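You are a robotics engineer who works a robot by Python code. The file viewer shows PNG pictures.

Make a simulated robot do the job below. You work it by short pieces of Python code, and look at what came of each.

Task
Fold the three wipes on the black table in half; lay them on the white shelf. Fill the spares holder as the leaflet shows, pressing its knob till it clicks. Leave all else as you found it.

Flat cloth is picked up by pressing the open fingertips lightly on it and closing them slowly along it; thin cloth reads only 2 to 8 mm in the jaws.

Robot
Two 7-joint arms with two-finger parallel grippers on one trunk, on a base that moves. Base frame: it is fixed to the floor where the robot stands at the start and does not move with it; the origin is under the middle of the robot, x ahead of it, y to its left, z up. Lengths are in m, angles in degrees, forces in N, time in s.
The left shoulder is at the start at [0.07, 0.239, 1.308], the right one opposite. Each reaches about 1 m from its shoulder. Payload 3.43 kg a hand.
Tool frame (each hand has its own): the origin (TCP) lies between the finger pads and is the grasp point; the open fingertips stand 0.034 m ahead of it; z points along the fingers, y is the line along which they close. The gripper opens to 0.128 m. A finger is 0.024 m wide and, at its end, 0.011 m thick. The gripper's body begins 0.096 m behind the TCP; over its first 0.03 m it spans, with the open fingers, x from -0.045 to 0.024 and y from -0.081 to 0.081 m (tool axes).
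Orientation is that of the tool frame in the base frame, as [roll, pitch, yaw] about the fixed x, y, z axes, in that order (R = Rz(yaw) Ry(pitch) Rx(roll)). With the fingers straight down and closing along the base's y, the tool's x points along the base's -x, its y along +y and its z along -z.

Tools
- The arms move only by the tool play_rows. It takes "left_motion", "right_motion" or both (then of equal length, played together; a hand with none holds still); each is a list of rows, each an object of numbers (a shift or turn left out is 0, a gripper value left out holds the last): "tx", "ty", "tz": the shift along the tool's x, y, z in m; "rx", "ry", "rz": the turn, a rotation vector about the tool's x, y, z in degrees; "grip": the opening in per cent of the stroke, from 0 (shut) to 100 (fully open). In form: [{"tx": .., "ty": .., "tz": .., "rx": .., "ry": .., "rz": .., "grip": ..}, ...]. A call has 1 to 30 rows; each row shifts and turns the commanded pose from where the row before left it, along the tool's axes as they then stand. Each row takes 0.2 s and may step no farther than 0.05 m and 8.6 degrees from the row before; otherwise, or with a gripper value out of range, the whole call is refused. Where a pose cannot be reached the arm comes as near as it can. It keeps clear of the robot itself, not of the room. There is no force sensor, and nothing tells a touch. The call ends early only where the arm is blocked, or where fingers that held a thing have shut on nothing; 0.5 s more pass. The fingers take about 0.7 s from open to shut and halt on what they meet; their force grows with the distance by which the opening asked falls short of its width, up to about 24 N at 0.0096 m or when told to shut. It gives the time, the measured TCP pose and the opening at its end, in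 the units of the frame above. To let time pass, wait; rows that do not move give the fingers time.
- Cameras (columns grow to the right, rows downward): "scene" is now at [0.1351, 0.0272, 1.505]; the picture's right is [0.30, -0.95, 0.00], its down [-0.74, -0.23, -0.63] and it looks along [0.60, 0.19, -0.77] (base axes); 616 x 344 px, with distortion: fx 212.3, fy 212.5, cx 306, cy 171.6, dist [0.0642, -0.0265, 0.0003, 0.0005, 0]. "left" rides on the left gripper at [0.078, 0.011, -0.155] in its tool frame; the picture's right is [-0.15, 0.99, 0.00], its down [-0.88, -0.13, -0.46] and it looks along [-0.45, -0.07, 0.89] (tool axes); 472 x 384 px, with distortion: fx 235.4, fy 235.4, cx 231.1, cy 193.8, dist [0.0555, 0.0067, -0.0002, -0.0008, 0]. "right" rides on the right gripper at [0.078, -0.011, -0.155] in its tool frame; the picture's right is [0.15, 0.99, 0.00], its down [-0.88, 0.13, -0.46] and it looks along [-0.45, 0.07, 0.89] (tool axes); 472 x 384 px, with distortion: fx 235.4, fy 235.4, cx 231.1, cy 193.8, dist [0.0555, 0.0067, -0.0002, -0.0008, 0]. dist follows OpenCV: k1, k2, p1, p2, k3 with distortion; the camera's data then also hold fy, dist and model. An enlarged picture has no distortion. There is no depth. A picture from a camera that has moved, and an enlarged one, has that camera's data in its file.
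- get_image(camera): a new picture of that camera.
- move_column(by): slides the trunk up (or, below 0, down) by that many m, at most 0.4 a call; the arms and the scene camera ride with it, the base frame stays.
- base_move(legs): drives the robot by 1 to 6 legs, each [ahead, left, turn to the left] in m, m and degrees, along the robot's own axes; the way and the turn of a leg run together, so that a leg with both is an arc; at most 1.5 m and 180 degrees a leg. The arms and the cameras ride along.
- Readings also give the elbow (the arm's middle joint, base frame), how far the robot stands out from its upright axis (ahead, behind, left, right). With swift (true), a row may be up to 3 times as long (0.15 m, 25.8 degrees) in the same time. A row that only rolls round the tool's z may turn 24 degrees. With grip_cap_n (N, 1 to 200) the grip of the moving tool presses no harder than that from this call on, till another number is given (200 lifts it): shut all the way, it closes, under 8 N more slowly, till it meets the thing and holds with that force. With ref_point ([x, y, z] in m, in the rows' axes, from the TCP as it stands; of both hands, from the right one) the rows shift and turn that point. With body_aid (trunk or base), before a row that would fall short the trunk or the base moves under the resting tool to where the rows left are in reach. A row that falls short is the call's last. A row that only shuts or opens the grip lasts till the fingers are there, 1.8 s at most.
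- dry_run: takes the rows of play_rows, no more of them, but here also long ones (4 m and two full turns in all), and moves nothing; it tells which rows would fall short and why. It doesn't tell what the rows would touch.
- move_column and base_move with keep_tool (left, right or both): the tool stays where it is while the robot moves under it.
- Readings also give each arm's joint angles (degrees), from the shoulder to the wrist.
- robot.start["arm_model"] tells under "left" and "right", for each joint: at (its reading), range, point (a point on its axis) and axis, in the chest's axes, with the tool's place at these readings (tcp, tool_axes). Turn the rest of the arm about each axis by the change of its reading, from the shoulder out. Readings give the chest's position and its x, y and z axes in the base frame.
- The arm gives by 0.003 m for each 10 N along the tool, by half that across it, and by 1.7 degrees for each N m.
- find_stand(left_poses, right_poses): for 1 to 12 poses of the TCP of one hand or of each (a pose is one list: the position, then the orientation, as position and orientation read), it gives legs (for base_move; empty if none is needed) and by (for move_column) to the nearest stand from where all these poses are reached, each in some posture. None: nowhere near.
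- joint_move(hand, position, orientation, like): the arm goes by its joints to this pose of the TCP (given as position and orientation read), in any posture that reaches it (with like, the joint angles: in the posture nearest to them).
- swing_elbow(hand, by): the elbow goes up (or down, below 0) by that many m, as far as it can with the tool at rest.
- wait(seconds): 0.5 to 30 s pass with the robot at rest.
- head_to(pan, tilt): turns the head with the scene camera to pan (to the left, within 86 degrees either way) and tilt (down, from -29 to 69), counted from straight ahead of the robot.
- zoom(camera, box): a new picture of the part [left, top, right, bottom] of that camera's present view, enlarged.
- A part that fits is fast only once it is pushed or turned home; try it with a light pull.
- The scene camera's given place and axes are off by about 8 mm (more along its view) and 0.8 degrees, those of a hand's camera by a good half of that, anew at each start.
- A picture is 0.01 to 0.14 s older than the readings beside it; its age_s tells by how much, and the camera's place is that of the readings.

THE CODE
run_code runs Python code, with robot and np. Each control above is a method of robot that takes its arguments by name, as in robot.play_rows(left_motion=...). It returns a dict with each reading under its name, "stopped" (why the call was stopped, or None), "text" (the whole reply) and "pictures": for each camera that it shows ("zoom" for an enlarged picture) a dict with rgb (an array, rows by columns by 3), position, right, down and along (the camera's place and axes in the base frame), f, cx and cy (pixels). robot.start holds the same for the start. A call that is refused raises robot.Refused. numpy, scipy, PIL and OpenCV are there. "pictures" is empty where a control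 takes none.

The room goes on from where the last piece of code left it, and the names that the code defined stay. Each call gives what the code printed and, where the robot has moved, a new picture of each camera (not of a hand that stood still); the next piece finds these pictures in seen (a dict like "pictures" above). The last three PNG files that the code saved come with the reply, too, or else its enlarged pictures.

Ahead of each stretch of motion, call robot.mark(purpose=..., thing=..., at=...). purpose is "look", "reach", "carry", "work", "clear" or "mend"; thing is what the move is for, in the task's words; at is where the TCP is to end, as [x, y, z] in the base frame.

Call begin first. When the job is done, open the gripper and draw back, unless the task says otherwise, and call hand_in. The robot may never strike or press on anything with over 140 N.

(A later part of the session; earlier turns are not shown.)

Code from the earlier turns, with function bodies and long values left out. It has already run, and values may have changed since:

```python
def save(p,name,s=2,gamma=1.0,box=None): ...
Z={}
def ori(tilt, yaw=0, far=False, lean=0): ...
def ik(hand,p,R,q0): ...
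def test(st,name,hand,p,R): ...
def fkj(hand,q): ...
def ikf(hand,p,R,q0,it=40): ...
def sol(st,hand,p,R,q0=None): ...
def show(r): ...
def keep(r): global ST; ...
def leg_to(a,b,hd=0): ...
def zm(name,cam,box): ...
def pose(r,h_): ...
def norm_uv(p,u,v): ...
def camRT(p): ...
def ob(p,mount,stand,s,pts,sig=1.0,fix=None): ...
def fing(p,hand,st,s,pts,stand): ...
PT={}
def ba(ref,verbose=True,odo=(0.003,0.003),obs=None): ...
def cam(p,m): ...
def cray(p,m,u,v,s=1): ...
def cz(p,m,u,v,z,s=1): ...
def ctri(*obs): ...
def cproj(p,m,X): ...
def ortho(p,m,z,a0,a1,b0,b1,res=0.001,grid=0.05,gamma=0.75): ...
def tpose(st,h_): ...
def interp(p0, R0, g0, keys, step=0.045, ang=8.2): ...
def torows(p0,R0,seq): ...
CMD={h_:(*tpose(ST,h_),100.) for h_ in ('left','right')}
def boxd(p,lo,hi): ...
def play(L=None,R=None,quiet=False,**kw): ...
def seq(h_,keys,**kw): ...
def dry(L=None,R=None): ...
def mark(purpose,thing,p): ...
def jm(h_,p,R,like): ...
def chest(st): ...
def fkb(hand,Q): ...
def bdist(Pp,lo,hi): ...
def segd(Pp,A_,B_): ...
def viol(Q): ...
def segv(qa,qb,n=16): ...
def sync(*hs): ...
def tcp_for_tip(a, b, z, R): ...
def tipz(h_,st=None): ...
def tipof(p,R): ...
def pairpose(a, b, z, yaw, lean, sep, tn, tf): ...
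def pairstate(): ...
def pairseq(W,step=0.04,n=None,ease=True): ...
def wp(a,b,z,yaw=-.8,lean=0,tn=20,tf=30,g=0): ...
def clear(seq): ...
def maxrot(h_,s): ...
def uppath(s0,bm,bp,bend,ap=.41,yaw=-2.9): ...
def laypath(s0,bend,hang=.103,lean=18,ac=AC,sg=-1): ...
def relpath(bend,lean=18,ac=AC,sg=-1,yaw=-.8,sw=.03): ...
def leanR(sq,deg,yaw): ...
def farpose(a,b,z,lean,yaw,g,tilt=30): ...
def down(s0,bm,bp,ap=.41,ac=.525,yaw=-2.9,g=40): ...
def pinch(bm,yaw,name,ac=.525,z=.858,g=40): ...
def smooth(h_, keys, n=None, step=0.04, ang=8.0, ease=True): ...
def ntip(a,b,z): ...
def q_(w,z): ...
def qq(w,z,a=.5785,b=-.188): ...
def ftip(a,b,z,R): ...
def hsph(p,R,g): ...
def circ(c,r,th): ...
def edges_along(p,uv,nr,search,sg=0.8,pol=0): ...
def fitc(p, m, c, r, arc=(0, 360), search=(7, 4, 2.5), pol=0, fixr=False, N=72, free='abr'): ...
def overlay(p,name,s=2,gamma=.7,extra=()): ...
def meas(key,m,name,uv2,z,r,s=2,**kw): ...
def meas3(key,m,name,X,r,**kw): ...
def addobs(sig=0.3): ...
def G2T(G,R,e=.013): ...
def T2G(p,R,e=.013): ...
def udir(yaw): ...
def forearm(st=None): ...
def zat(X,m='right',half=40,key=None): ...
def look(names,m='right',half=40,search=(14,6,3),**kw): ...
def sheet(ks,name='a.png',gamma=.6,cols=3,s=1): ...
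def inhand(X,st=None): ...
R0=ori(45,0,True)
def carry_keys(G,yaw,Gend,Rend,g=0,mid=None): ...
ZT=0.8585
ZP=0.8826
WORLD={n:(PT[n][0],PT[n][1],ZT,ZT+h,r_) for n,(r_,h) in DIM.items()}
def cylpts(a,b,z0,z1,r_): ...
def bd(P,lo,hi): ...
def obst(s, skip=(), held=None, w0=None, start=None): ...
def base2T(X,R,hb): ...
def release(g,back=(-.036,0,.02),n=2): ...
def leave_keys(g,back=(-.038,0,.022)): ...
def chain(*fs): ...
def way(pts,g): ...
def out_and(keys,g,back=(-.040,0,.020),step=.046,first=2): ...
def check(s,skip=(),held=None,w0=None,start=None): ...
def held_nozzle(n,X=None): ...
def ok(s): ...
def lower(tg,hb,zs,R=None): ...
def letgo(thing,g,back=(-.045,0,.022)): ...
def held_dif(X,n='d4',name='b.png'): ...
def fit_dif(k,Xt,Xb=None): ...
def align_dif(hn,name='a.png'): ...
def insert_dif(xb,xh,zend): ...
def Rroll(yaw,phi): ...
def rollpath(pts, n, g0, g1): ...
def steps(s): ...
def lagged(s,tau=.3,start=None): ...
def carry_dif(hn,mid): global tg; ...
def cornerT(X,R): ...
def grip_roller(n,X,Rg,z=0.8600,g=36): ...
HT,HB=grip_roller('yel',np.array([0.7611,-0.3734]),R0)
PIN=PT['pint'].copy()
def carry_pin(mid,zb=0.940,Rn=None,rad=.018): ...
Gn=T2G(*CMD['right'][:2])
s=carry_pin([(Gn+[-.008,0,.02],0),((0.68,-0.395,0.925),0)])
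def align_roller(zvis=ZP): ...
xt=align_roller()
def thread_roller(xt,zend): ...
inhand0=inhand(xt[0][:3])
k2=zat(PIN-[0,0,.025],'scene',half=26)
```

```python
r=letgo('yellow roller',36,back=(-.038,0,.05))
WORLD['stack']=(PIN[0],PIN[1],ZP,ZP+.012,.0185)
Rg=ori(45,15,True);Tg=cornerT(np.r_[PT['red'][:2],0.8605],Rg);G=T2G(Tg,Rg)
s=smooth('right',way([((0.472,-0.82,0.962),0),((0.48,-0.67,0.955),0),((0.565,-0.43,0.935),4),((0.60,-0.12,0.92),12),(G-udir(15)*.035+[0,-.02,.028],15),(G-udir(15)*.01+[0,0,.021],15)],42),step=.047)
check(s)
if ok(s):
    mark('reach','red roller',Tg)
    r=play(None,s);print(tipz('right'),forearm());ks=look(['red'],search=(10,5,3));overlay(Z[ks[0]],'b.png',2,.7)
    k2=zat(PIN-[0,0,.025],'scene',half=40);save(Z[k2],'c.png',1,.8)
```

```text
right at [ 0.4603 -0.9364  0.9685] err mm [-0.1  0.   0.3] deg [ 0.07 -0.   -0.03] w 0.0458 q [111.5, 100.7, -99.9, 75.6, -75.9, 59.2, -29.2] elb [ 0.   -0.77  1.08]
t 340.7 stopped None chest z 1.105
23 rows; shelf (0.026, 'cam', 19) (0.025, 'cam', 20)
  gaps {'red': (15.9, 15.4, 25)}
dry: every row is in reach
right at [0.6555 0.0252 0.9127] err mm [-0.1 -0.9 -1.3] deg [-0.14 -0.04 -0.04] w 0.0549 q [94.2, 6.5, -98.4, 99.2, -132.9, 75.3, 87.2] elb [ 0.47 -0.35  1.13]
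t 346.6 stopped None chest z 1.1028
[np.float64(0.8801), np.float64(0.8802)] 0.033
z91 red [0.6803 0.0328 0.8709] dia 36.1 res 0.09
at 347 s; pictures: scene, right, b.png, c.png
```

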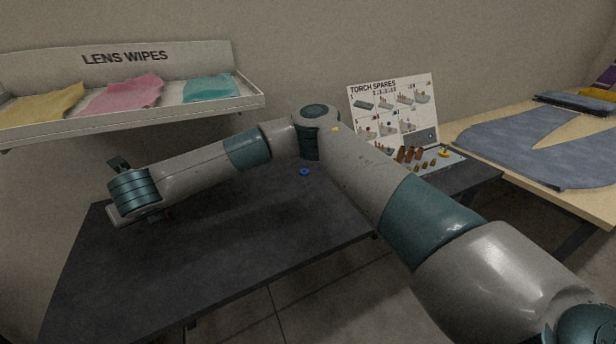

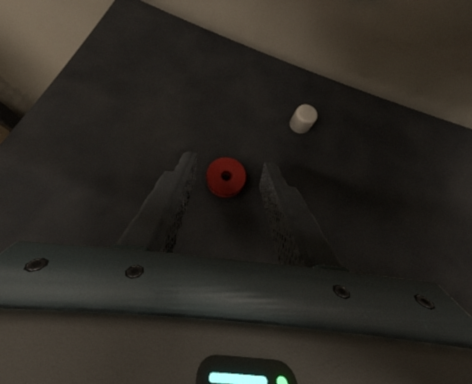

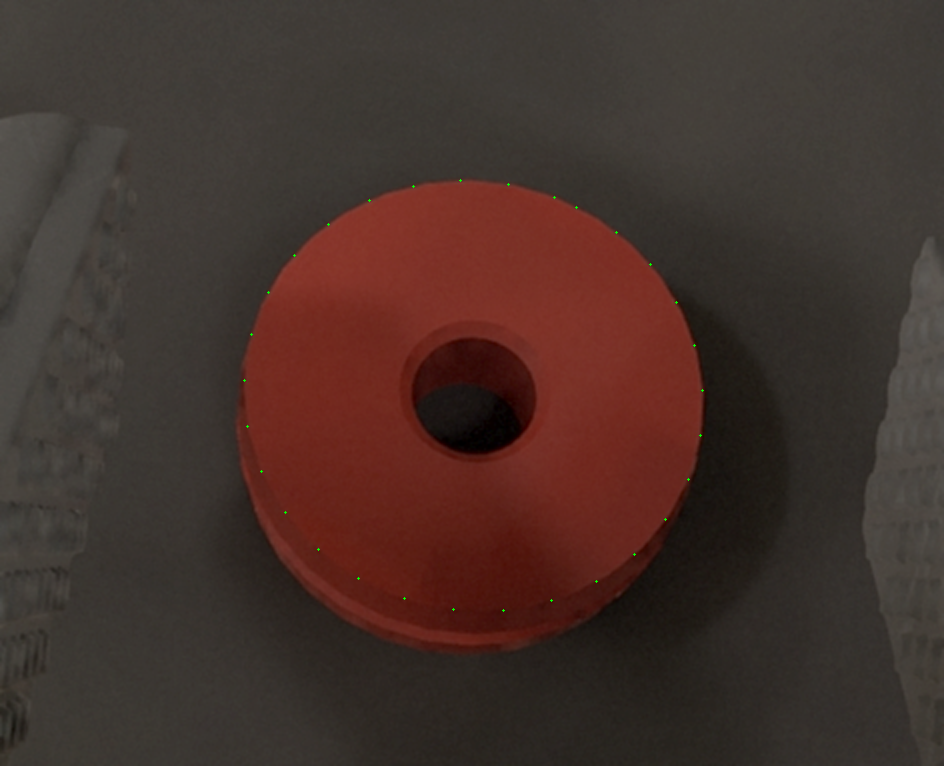

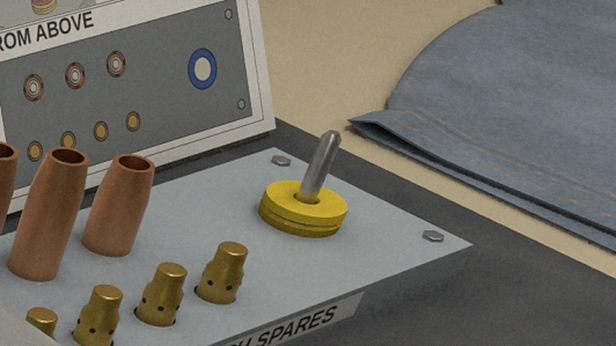

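```python
HT,HB=grip_roller('red',np.array([0.6805,0.0328]),Rg);print(HT,HB)
assert 0.033<ST['right_width']<0.038 and abs(HT[1])<.001
del WORLD['red'];sync('right');Gn=T2G(*CMD['right'][:2])
s=carry_pin([(Gn+[-.006,-.003,.018],15),((0.625,-0.05,0.915),13),((0.585,-0.22,0.932),7)],zb=.941)
if ok(s):
    mark('carry','red roller',base2T(np.r_[PIN[:2],ZP+.013],R0,HB))
    r=play(None,s);xt=align_roller(ZP+.012)
```

```text
right at [0.6657 0.0286 0.8929] err mm [ 0.2 -0.2  0.4] deg [-0.  0. -0.] w 0.0354 q [92.2, 6.0, -99.1, 96.7, -134.7, 73.5, 86.6] elb [ 0.47 -0.35  1.12]
t 348.3 stopped None chest z 1.1028
[np.float64(0.8604), np.float64(0.8604)]
(array([0.6807, 0.0323, 0.8701, 0.0181]), 0.08, array([245.0302, 186.7491]))
[-0.0052  0.0003  0.0271] [-0.0134  0.0003  0.0353]
24 rows; shelf (0.022, 'cam', 3) (0.022, 'cam', 5)
  gaps {'pin': (8.8, 9.9, 26)}
dry: every row is in reach
right at [ 0.4984 -0.9356  0.9754] err mm [0.2 0.9 0. ] deg [ 0.   0.  -0.3] w 0.0354 q [106.9, 95.6, -97.4, 71.7, -74.9, 57.4, -28.1] elb [ 0.04 -0.77  1.1 ]
t 354.6 stopped None chest z 1.1041
in hand [-0.0052  0.0004  0.027 ] [-0.0052  0.0003  0.0271] top [ 0.5137 -0.936   0.9526  0.018 ] 0.11 pin [ 0.5136 -0.9367  0.9322]
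at 355 s; pictures: scene, right, a.png, b.png
```

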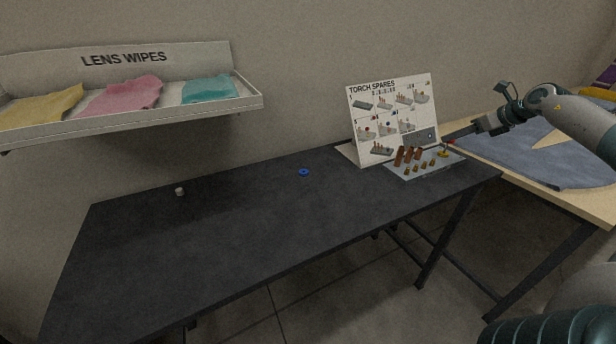

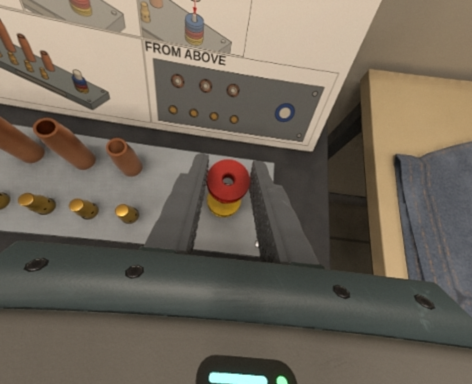

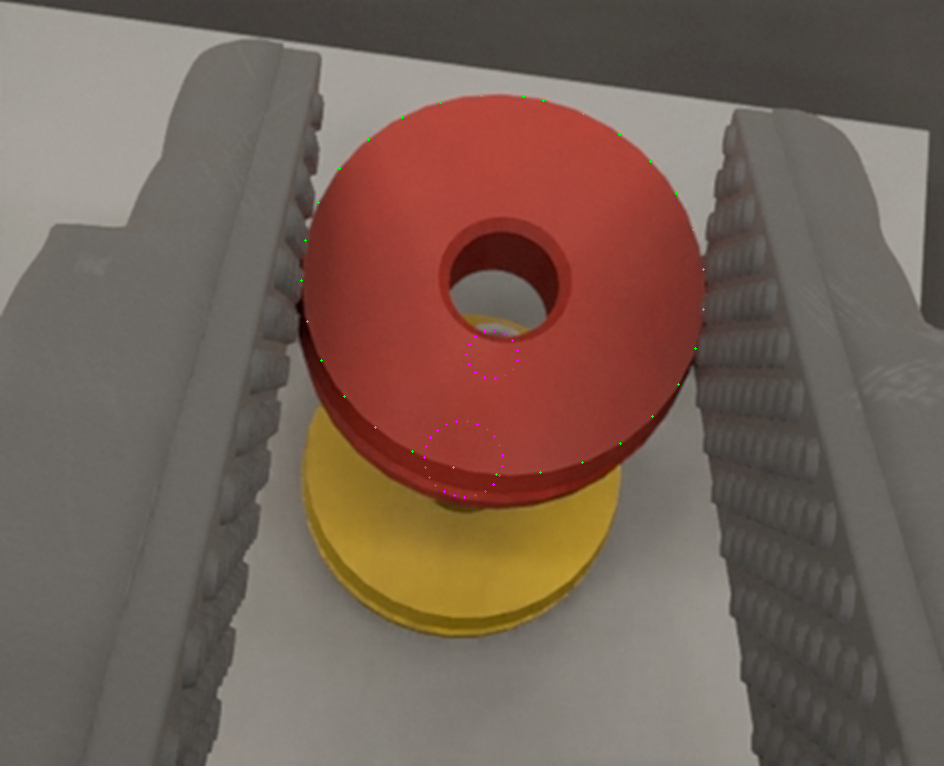

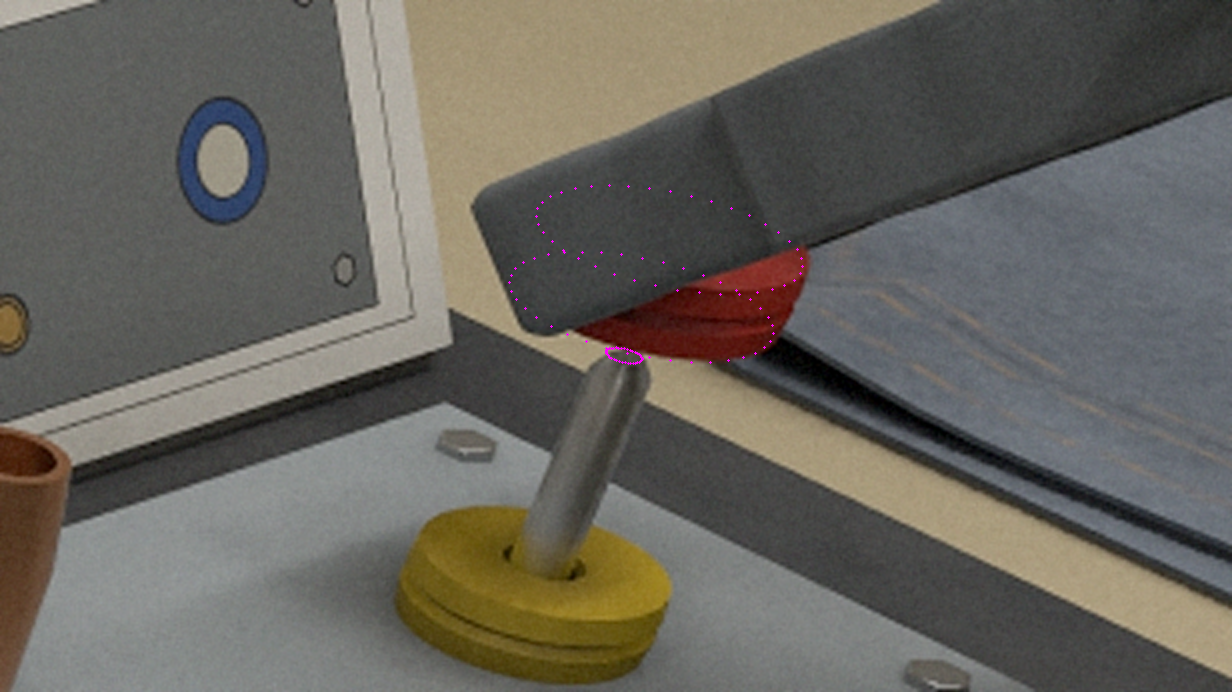

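```python
PIN[1]=-0.9369
def thread2(xt,zend):
    sync('right');p,R,_=CMD['right'];d=np.r_[PIN[:2]-xt[0][:2],0];zb=(p+R@HB)[2];h0=inhand(xt[0][:3])
    zs=[PIN[2]+.003,PIN[2]-.002]+list(np.linspace(PIN[2]-.002,zend+.003,max(1,int(np.ceil((PIN[2]-.005-zend)/.011)))+1)[1:])+[zend]
    r=play(None,[(p+d+[0,0,z-zb],R,0) for z in zs]);p1,R1=tpose(ST,'right');print('base',p1+R1@HB,tipz('right'))
    k=zat(p1+R1@HT,half=40);x1=fitc(Z[k],'right',p1+R1@HT,.0181,arc=[(-60,60),(120,240)],search=(8,4,2));overlay(Z[k],'a.png',1,.8);sl=inhand(x1[0][:3])-h0;print('slip',sl)
    return abs((p1+R1@HB)[2]-zend)<.002 and np.linalg.norm(sl)<.001
good=thread2(xt,ZP+.0128)
assert good
r=letgo('red roller',36,back=(-.038,0,.04))
WORLD['stack']=(PIN[0],PIN[1],ZP,ZP+.024,.0185)
Rg=R0;Tg=cornerT(np.r_[PT['blue'][:2],0.8605],Rg);G=T2G(Tg,Rg)
s=smooth('right',way([((0.472,-0.82,0.962),0),((0.48,-0.68,0.955),0),((0.57,-0.51,0.93),0),(G+[-.04,-.015,.028],0),(G+[-.01,0,.021],0)],42),step=.047)
check(s)
if ok(s):
    mark('reach','blue roller',Tg)
    r=play(None,s);print(tipz('right'),forearm());ks=look(['blue'],search=(10,5,3));overlay(Z[ks[0]],'b.png',1,.7)
    k2=zat(PIN-[0,0,.025],'scene',half=40);save(Z[k2],'c.png',1,.8)
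```

```text
right at [ 0.4982 -0.936   0.9297] err mm [-0.   0.4 -0.1] deg [0. 0. 0.] w 0.0354 q [103.0, 96.0, -101.7, 71.9, -70.2, 50.2, -31.2] elb [ 0.03 -0.77  1.1 ]
t 356.2 stopped None chest z 1.1041
base [ 0.5137 -0.9364  0.8953] [np.float64(0.8972), np.float64(0.8972)]
slip [ 0.0001 -0.      0.0001]
right at [ 0.4606 -0.9368  0.9691] err mm [ 0.4 -0.4 -0.7] deg [0.07 0.1  0.57] w 0.0463 q [109.2, 100.4, -98.0, 75.4, -75.6, 59.1, -29.3] elb [ 0.   -0.77  1.08]
t 357.8 stopped None chest z 1.1042
14 rows; shelf (0.124, 'wrist', 13) (0.128, 'wrist', 16)
  gaps {'blue': (15.5, 16.9, 16)}
dry: every row is in reach
right at [ 0.6543 -0.4226  0.9136] err mm [-3.1  1.  -0.4] deg [0.07 0.1  0.27] w 0.0525 q [96.8, 60.1, -102.3, 119.4, -133.0, 63.1, 72.3] elb [ 0.29 -0.69  1.12]
t 361.9 stopped None chest z 1.1034
[np.float64(0.8811), np.float64(0.881)] 0.125
z97 blue [ 0.6826 -0.4233  0.8701] dia 36.1 res 0.12
at 362 s; pictures: scene, right, a.png, b.png, c.png
```

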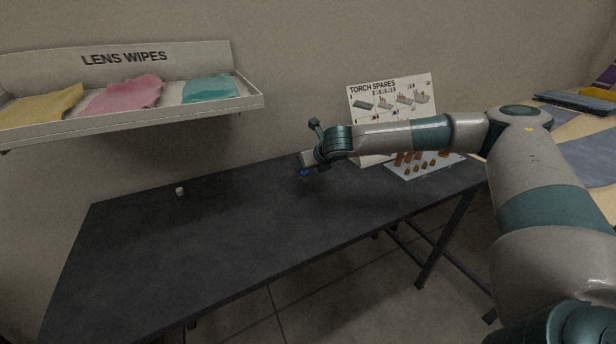

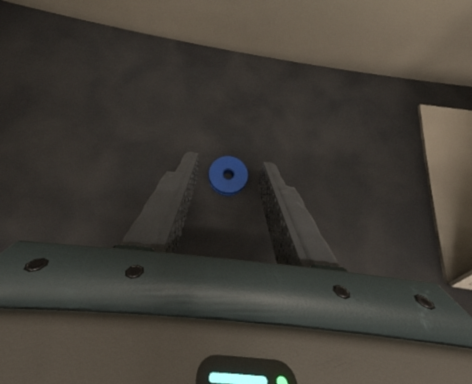

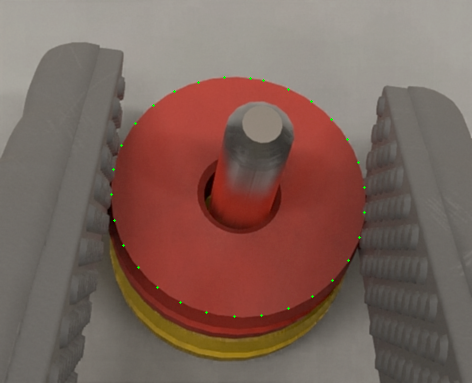

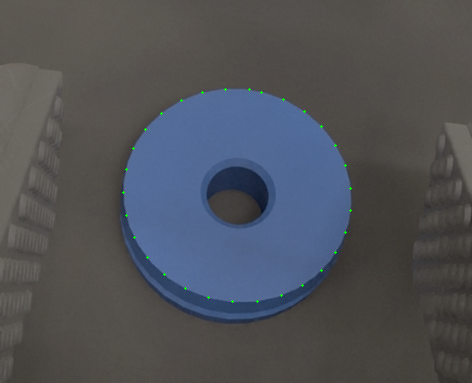

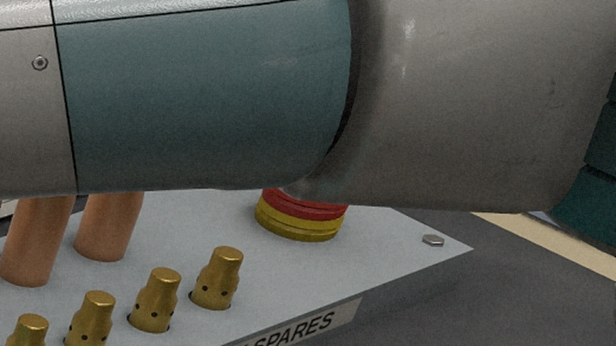

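```python
HT,HB=grip_roller('blue',np.array([0.6826,-0.4233]),Rg);print(HT,HB)
assert 0.033<ST['right_width']<0.038 and abs(HT[1])<.001
del WORLD['blue'];sync('right');Gn=T2G(*CMD['right'][:2])
dG=T2G(base2T((0,0,0),R0,HB),R0);Ge=np.r_[PIN[:2],.941]+dG
s=smooth('right',way([(Gn+[-.008,-.002,.02],0),((0.555,-0.53,0.95),0),((0.478,-0.69,0.972),0),((0.478,-0.85,0.978),0),(Ge+[-.006,.014,.008],0),(Ge,0)],0),step=.046)
check(s,held=(.018,HB),w0=.036)
if ok(s):
    mark('carry','blue roller',base2T(np.r_[PIN[:2],ZP+.025],R0,HB))
    r=play(None,s);xt=align_roller(ZP+.024)
```

```text
right at [ 0.667  -0.4239  0.8931] err mm [ 0.  -0.6  0.6] deg [-0.21 -0.1   0.19] w 0.0359 q [95.5, 58.9, -103.9, 116.9, -135.3, 60.9, 73.1] elb [ 0.29 -0.69  1.12]
t 363.5 stopped None chest z 1.1018
[np.float64(0.8605), np.float64(0.8607)]
(array([ 0.6827, -0.4244,  0.8701,  0.0181]), 0.12, array([245.1213, 188.1301]))
[-0.0052  0.0004  0.0273] [-0.0135  0.0004  0.0355]
15 rows; shelf (0.125, 'wrist', 0) (0.13, 'wrist', 0)
  gaps {'pin': (8.8, 9.9, 17)}
dry: every row is in reach
right at [ 0.497  -0.9356  0.9729] err mm [-1.   1.  -2.7] deg [ 0.07  0.2  -0.23] w 0.0359 q [107.2, 95.8, -98.1, 71.7, -74.7, 57.3, -28.3] elb [ 0.04 -0.77  1.1 ]
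t 367.8 stopped None chest z 1.1053
in hand [-0.0054  0.0006  0.0272] [-0.0052  0.0004  0.0273] top [ 0.5123 -0.9362  0.9498  0.018 ] 0.14 pin [ 0.5136 -0.9369  0.9322]
at 368 s; pictures: scene, right, a.png, b.png
```

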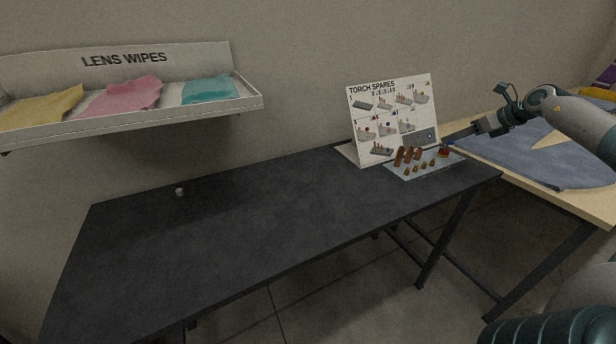

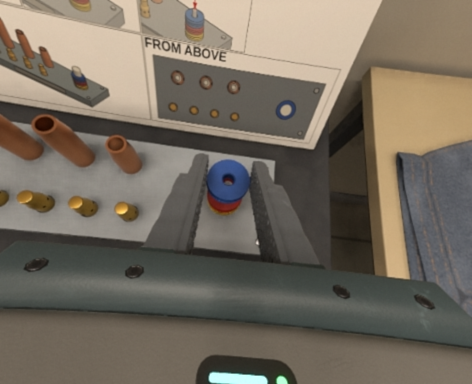

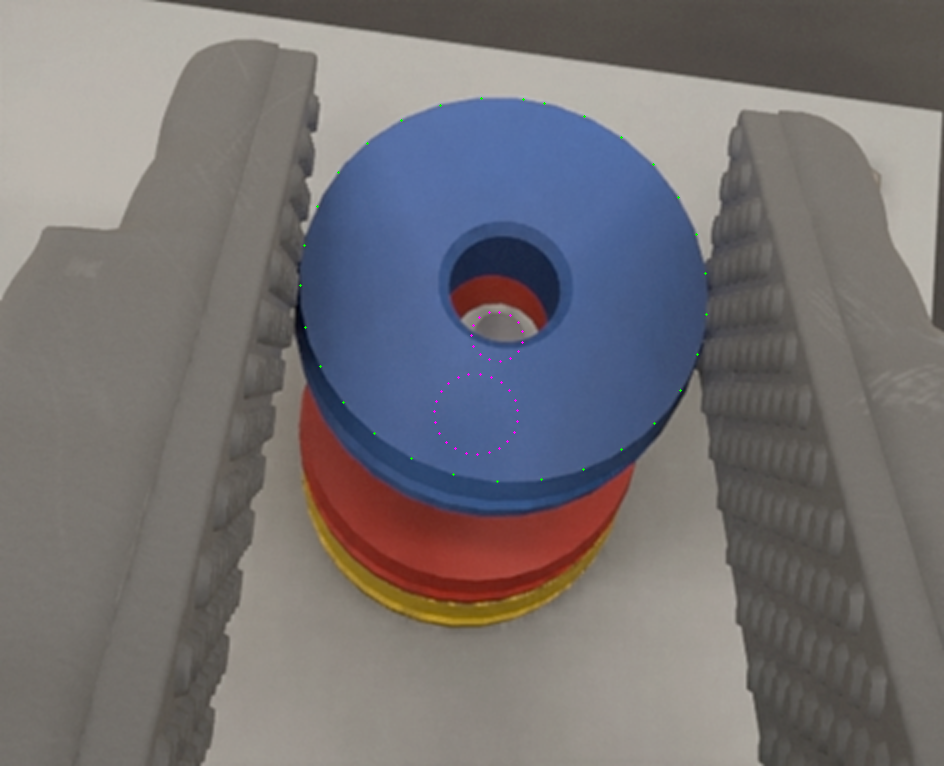

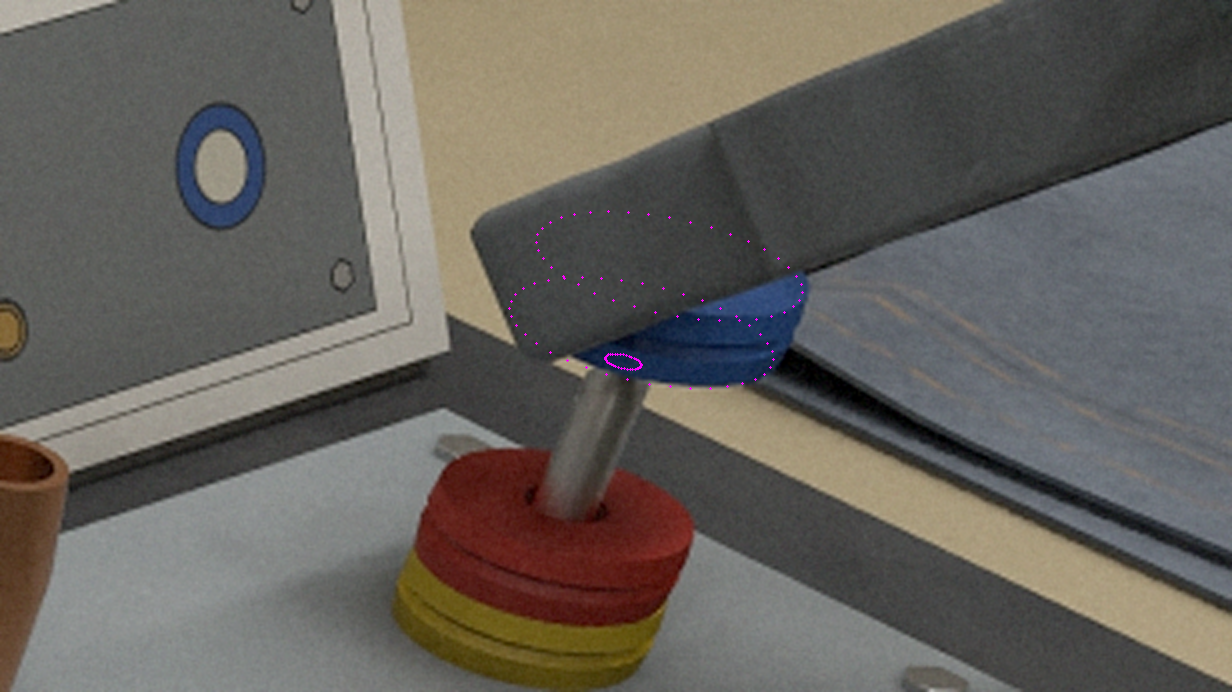

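```python
good=thread2(xt,ZP+.0248)
assert good
r=letgo('blue roller',36,back=(-.040,0,.032))
WORLD['stack']=(PIN[0],PIN[1],ZP,ZP+.036,.0185)
k=zat(PIN-[0,0,.01],half=40);KPIN=k;x=fitc(Z[k],'right',PIN,.0025,search=(5,3,2));print('pin',x);x=fitc(Z[k],'right',np.r_[PIN[:2],ZP+.036],.0181,arc=[(-60,60),(120,240)],search=(8,4,2));print('blue',x)
Rg=ori(45,10,True);Tg=cornerT(np.r_[PT['wh'][:2],0.8620],Rg);G=T2G(Tg,Rg)
s=smooth('right',way([((0.472,-0.82,0.962),0),((0.48,-0.67,0.955),0),((0.565,-0.43,0.935),3),((0.64,-0.15,0.916),8),(G-udir(10)*.05+[0,-.014,.026],10),(G-udir(10)*.016+[0,0,.018],10)],34),step=.047)
check(s)
if ok(s):
    mark('reach','knob',Tg)
    r=play(None,s);print(tipz('right'),forearm())
    k=zat(PT['wh']-[0,0,.01]);xw=fitc(Z[k],'right',np.r_[PT['wh'][:2],ZT],.011,arc=(115,250),search=(10,6,3),pol=-1);print(xw);overlay(Z[k],'b.png',2,.7)
    k2=zat(PIN-[0,0,.025],'scene',half=40);save(Z[k2],'c.png',1,.8)
```

```text
right at [ 0.4982 -0.9364  0.9424] err mm [-0.2 -0.1  0.3] deg [0. 0. 0.] w 0.0359 q [104.5, 95.9, -100.9, 71.6, -71.5, 52.4, -30.5] elb [ 0.03 -0.77  1.1 ]
t 369.5 stopped None chest z 1.1053
base [ 0.5136 -0.9367  0.9077] [np.float64(0.9098), np.float64(0.9098)]
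slip [-0.     -0.0002 -0.    ]
right at [ 0.4585 -0.936   0.9744] err mm [0.2 0.3 0.3] deg [0.07 0.1  0.07] w 0.046 q [109.9, 100.6, -97.6, 76.0, -76.7, 60.1, -28.0] elb [ 0.   -0.77  1.08]
t 370.9 stopped None chest z 1.1046
pin (array([ 0.5136, -0.9369,  0.9322,  0.0025]), 0.09, array([242.5583, 166.6267]))
blue (array([ 0.5134, -0.9367,  0.9186,  0.018 ]), 0.11, array([233.1295, 204.9219]))
23 rows; shelf (0.02, 'cam', 16) (0.02, 'cam', 17)
  gaps {'wh': (14.9, 15.4, 25)}
dry: every row is in reach
right at [ 0.7392 -0.0246  0.9156] err mm [-0.7  0.1  3.1] deg [-0.03 -0.21  0.03] w 0.046 q [93.9, 9.5, -98.7, 88.0, -131.0, 69.0, 80.1] elb [ 0.47 -0.38  1.13]
t 377.1 stopped None chest z 1.1041
[np.float64(0.8831), np.float64(0.8832)] 0.01
(array([ 0.7711, -0.0193,  0.8585,  0.011 ]), 0.12, array([235.1859, 213.7143]))
at 377 s; pictures: scene, right, a.png, b.png, c.png
```

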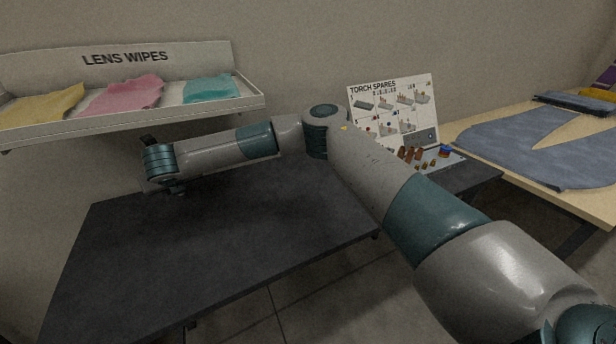

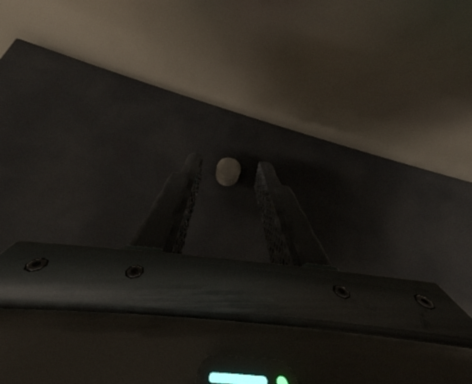

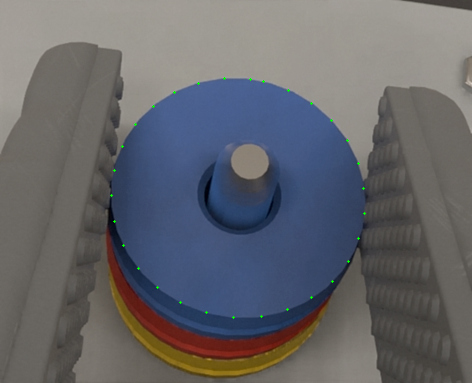

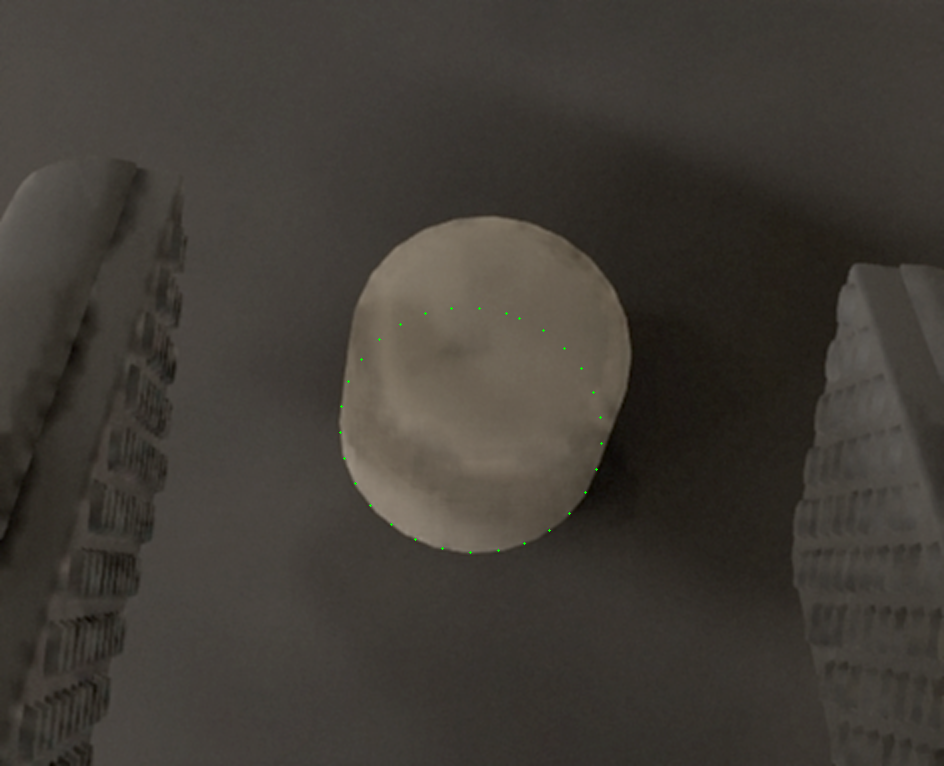

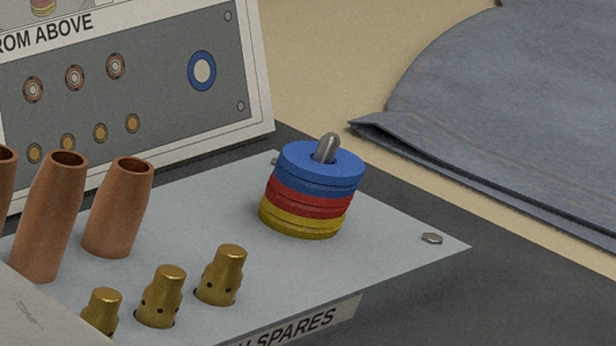

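```python
Tg=cornerT(np.r_[xw[0][:2],0.8632],Rg);sync('right')
s=seq('right',[(Tg+[-.001,0,.005],Rg,28,2),(Tg,Rg,25,1)])+[(Tg,Rg,0)]
r=play(None,s);print(tipz('right'))
def fit_knob(X,name='a.png'):
    k=zat(np.array(X)+[0,0,.006]);xb=fitc(Z[k],'right',X,.011,arc=(130,230),search=(8,5,3),fixr=True);xt=fitc(Z[k],'right',np.r_[xb[0][:2],X[2]+.0175],.011,arc=(-55,55),search=(8,5,3),fixr=True)
    overlay(Z[k],name,2,.7);print('base',xb[0].round(4),xb[1],'top',xt[0].round(4),xt[1]);return xb,xt
xb,xt=fit_knob(np.r_[xw[0][:2],ZT],'c.png');HB=inhand(xb[0][:3]);HT=inhand(xt[0][:3]);print(HB,HT)
assert 0.019<ST['right_width']<0.024 and abs(HB[1])<.001
del WORLD['wh'];sync('right');Gn=T2G(*CMD['right'][:2])
s=carry_pin([(Gn+[-.010,-.003,.014],10),((0.68,-0.09,0.908),9),((0.60,-0.25,0.928),5)],zb=.941,rad=.011)
if ok(s):
    mark('carry','knob',base2T(np.r_[PIN[:2],ZP+.037],R0,HB))
    r=play(None,s);p,R=tpose(ST,'right');xb,xt=fit_knob(p+R@HB);print(inhand(xb[0][:3]),inhand(xt[0][:3]),PIN)
    k2=zat(PIN,'scene',half=26);P2=Z[k2];overlay(P2,'b.png',2,.8,extra=[cproj(P2,'scene',circ(X,r_,np.linspace(0,6.28,40))) for X,r_ in ((p+R@HB,.011),(PIN,.0025))])
```

```text
right at [ 0.756  -0.0221  0.8955] err mm [ 0.1 -0.1 -0.2] deg [-0.16  0.07  0.06] w 0.0205 q [92.0, 8.3, -99.1, 83.7, -131.7, 66.6, 78.2] elb [ 0.47 -0.37  1.11]
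t 378.6 stopped None chest z 1.1041
[np.float64(0.8629), np.float64(0.863)]
base [ 0.7717 -0.0196  0.8585  0.011 ] 0.19 top [ 0.772  -0.0197  0.876   0.011 ] 0.14
[-0.0148  0.0002  0.0375] [-0.0023  0.0003  0.0253]
24 rows; shelf (0.019, 'cam', 5) (0.018, 'cam', 7)
  gaps {'pin': (8.8, 9.8, 26), 'stack': (22.4, 23.4, 26)}
dry: every row is in reach
right at [ 0.497  -0.9366  0.9731] err mm [-0.6  0.1 -4.9] deg [ 0.21 -0.1  -0.19] w 0.0205 q [110.5, 95.9, -101.1, 71.5, -74.7, 57.3, -28.6] elb [ 0.04 -0.77  1.1 ]
t 384.7 stopped None chest z 1.106
base [ 0.5131 -0.9369  0.9362  0.011 ] 0.14 top [ 0.5132 -0.9371  0.9537  0.011 ] 0.18
[-0.0148  0.0004  0.0375] [-0.0023  0.0005  0.0252] [ 0.5136 -0.9369  0.9322]
at 385 s; pictures: scene, right, c.png, a.png, b.png
```

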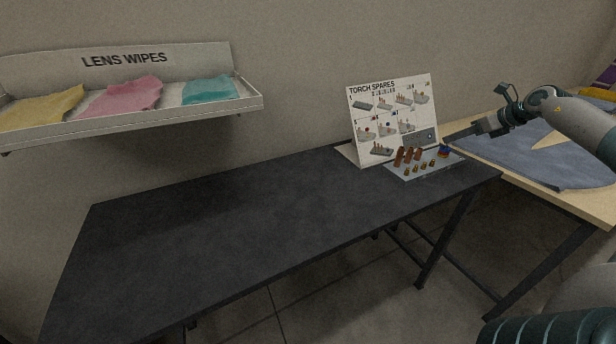

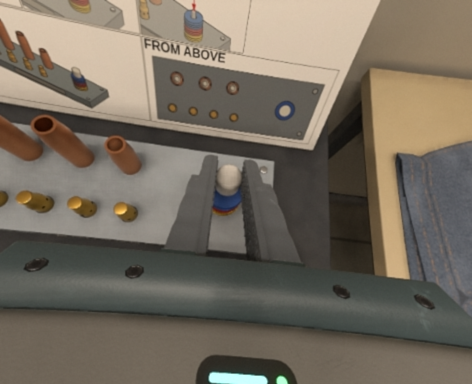

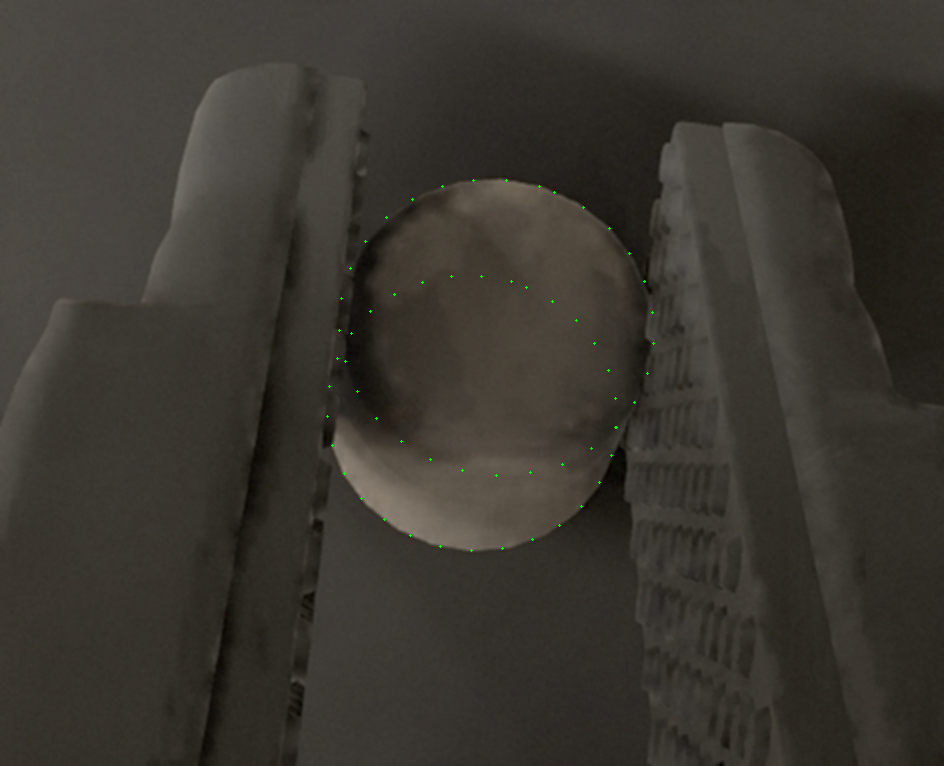

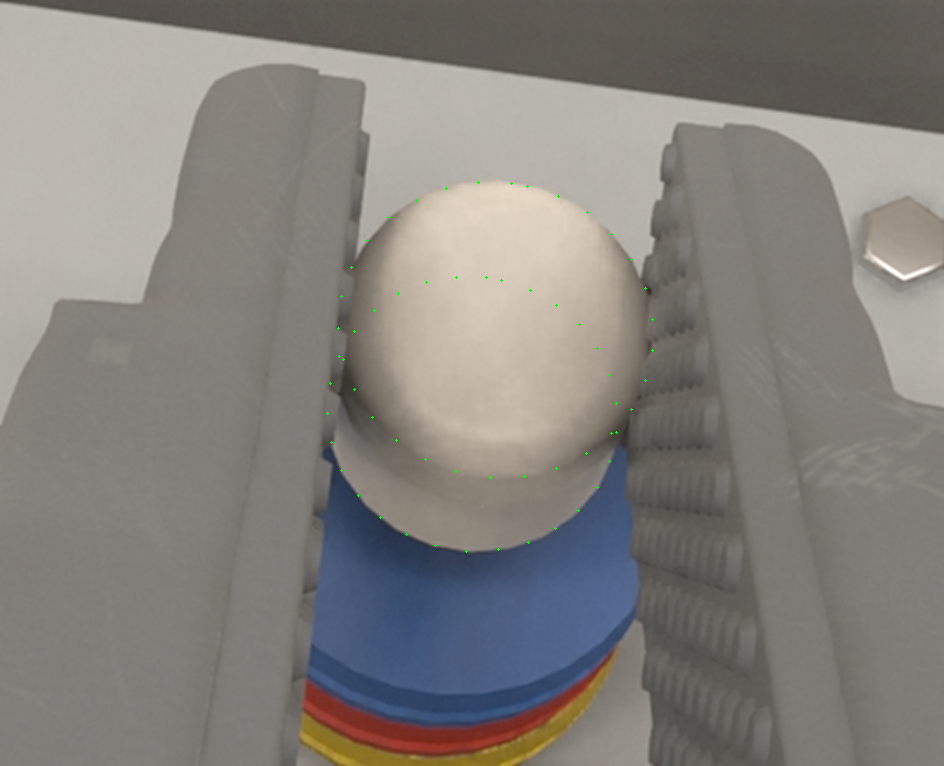

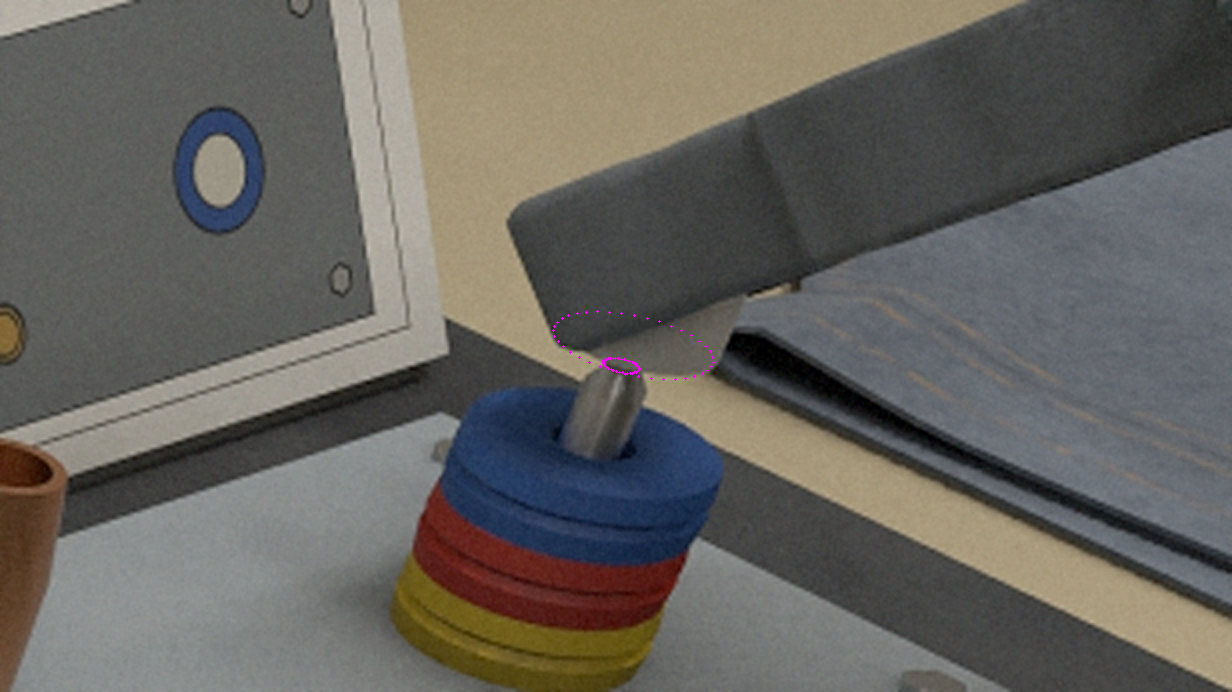

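```python
sync('right');p,R,_=CMD['right'];d=np.r_[PIN[:2]-(xb[0][:2]+xt[0][:2])/2,0];zb=(p+R@HB)[2];PK=p+d-[0,0,zb]   # add the knob's base height
mark('work','knob',PK+[0,0,.9186])
r=play(None,[(PK+[0,0,z],R,0) for z in (.933,.929,.925,.922,.9192)])
def knob_state(na='a.png',nb='b.png'):
    p,R=tpose(ST,'right');print('base by arm',(p+R@HB).round(4),tipz('right'))
    xb,xt=fit_knob(p+R@HB,na);print('in hand',inhand(xb[0][:3]),inhand(xt[0][:3]))
    k2=zat(PIN-[0,0,.006],'scene',half=26);P2=Z[k2];overlay(P2,nb,2,.8,extra=[cproj(P2,'scene',circ(np.r_[PIN[:2],.9186],.011,np.linspace(0,6.28,40)))]);return k2
k2=knob_state()
```

```text
right at [ 0.4975 -0.9363  0.9585] err mm [0.  0.3 2.4] deg [-0.14 -0.3  -0.04] w 0.0205 q [109.1, 96.2, -102.5, 71.9, -73.3, 54.4, -29.5] elb [ 0.03 -0.77  1.1 ]
t 386.0 stopped None chest z 1.1061
base by arm [ 0.5137 -0.9365  0.9216] [np.float64(0.9261), np.float64(0.9261)]
base [ 0.5136 -0.9368  0.9216  0.011 ] 0.16 top [ 0.5136 -0.9369  0.9391  0.011 ] 0.16
in hand [-0.0149  0.0005  0.0374] [-0.0025  0.0006  0.0251]
at 386 s; pictures: scene, right, a.png, b.png
```

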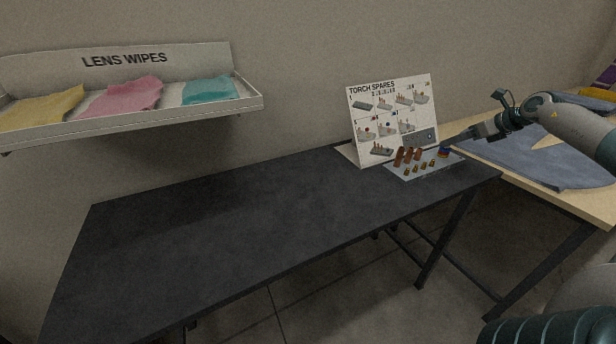

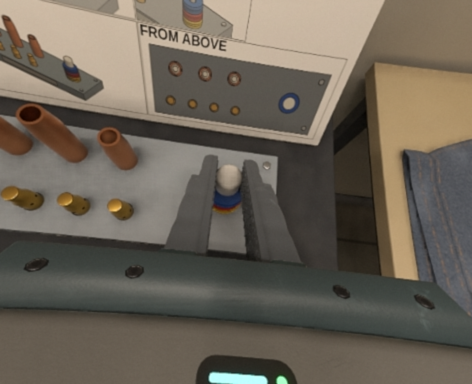

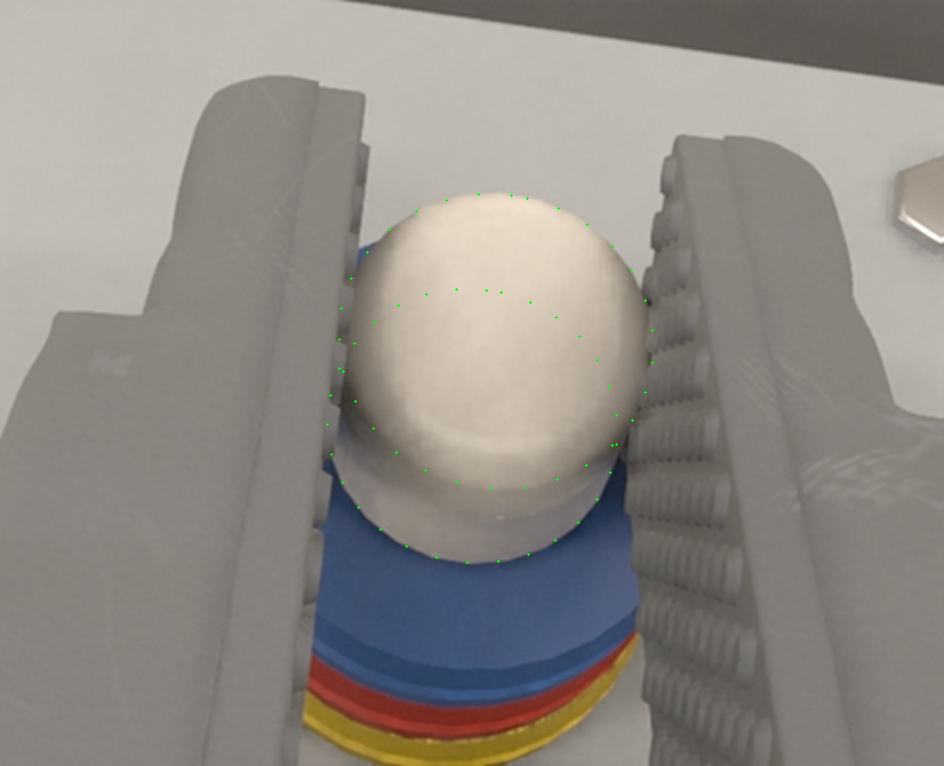

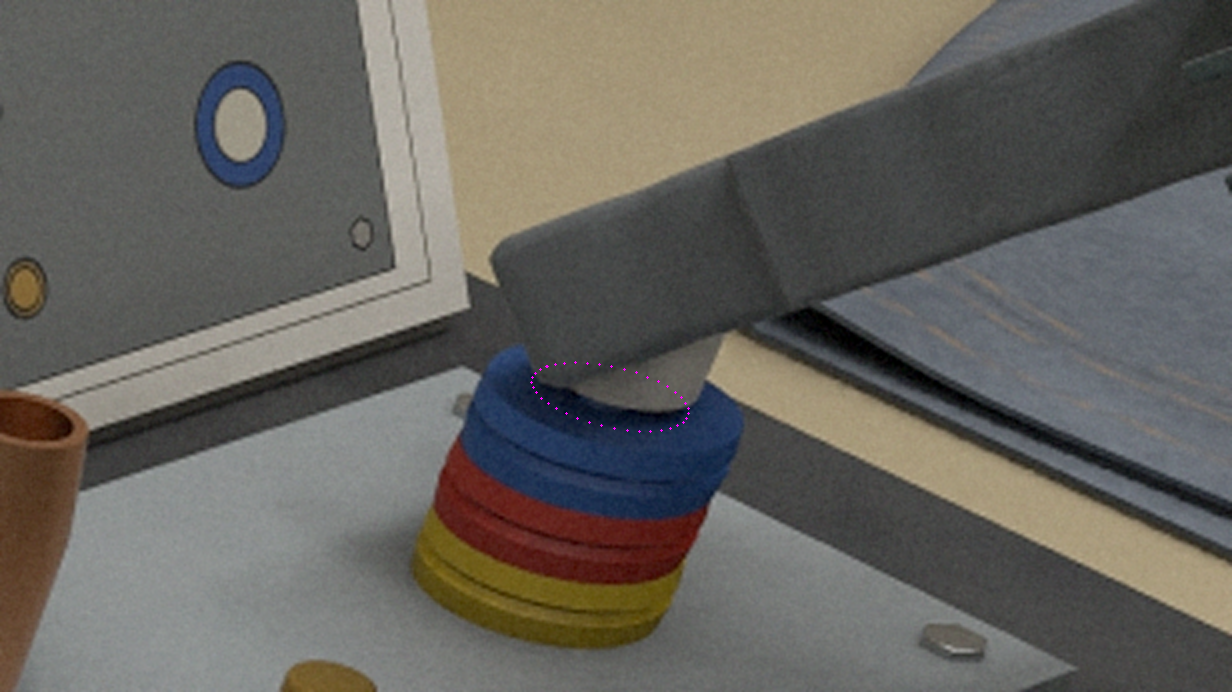

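```python
mark('work','knob',PK+[0,0,.9186])
r=play(None,[(PK+[.0005,0,.9172],R,0),(PK+[.001,0,.9152],R,0)])
k2=knob_state()
```

```text
right at [ 0.4973 -0.9361  0.9583] err mm [-1.1  0.4  6.2] deg [-0.21 -0.6  -0.11] w 0.0205 q [108.9, 96.2, -102.6, 71.8, -72.9, 53.8, -29.7] elb [ 0.03 -0.77  1.1 ]
t 386.6 stopped None chest z 1.1062
base by arm [ 0.5138 -0.9364  0.9215] [np.float64(0.926), np.float64(0.926)]
base [ 0.5139 -0.9366  0.9215  0.011 ] 0.16 top [ 0.5139 -0.9367  0.939   0.011 ] 0.18
in hand [-0.0147  0.0004  0.0376] [-0.0022  0.0005  0.0253]
at 387 s; pictures: scene, a.png, b.png
```

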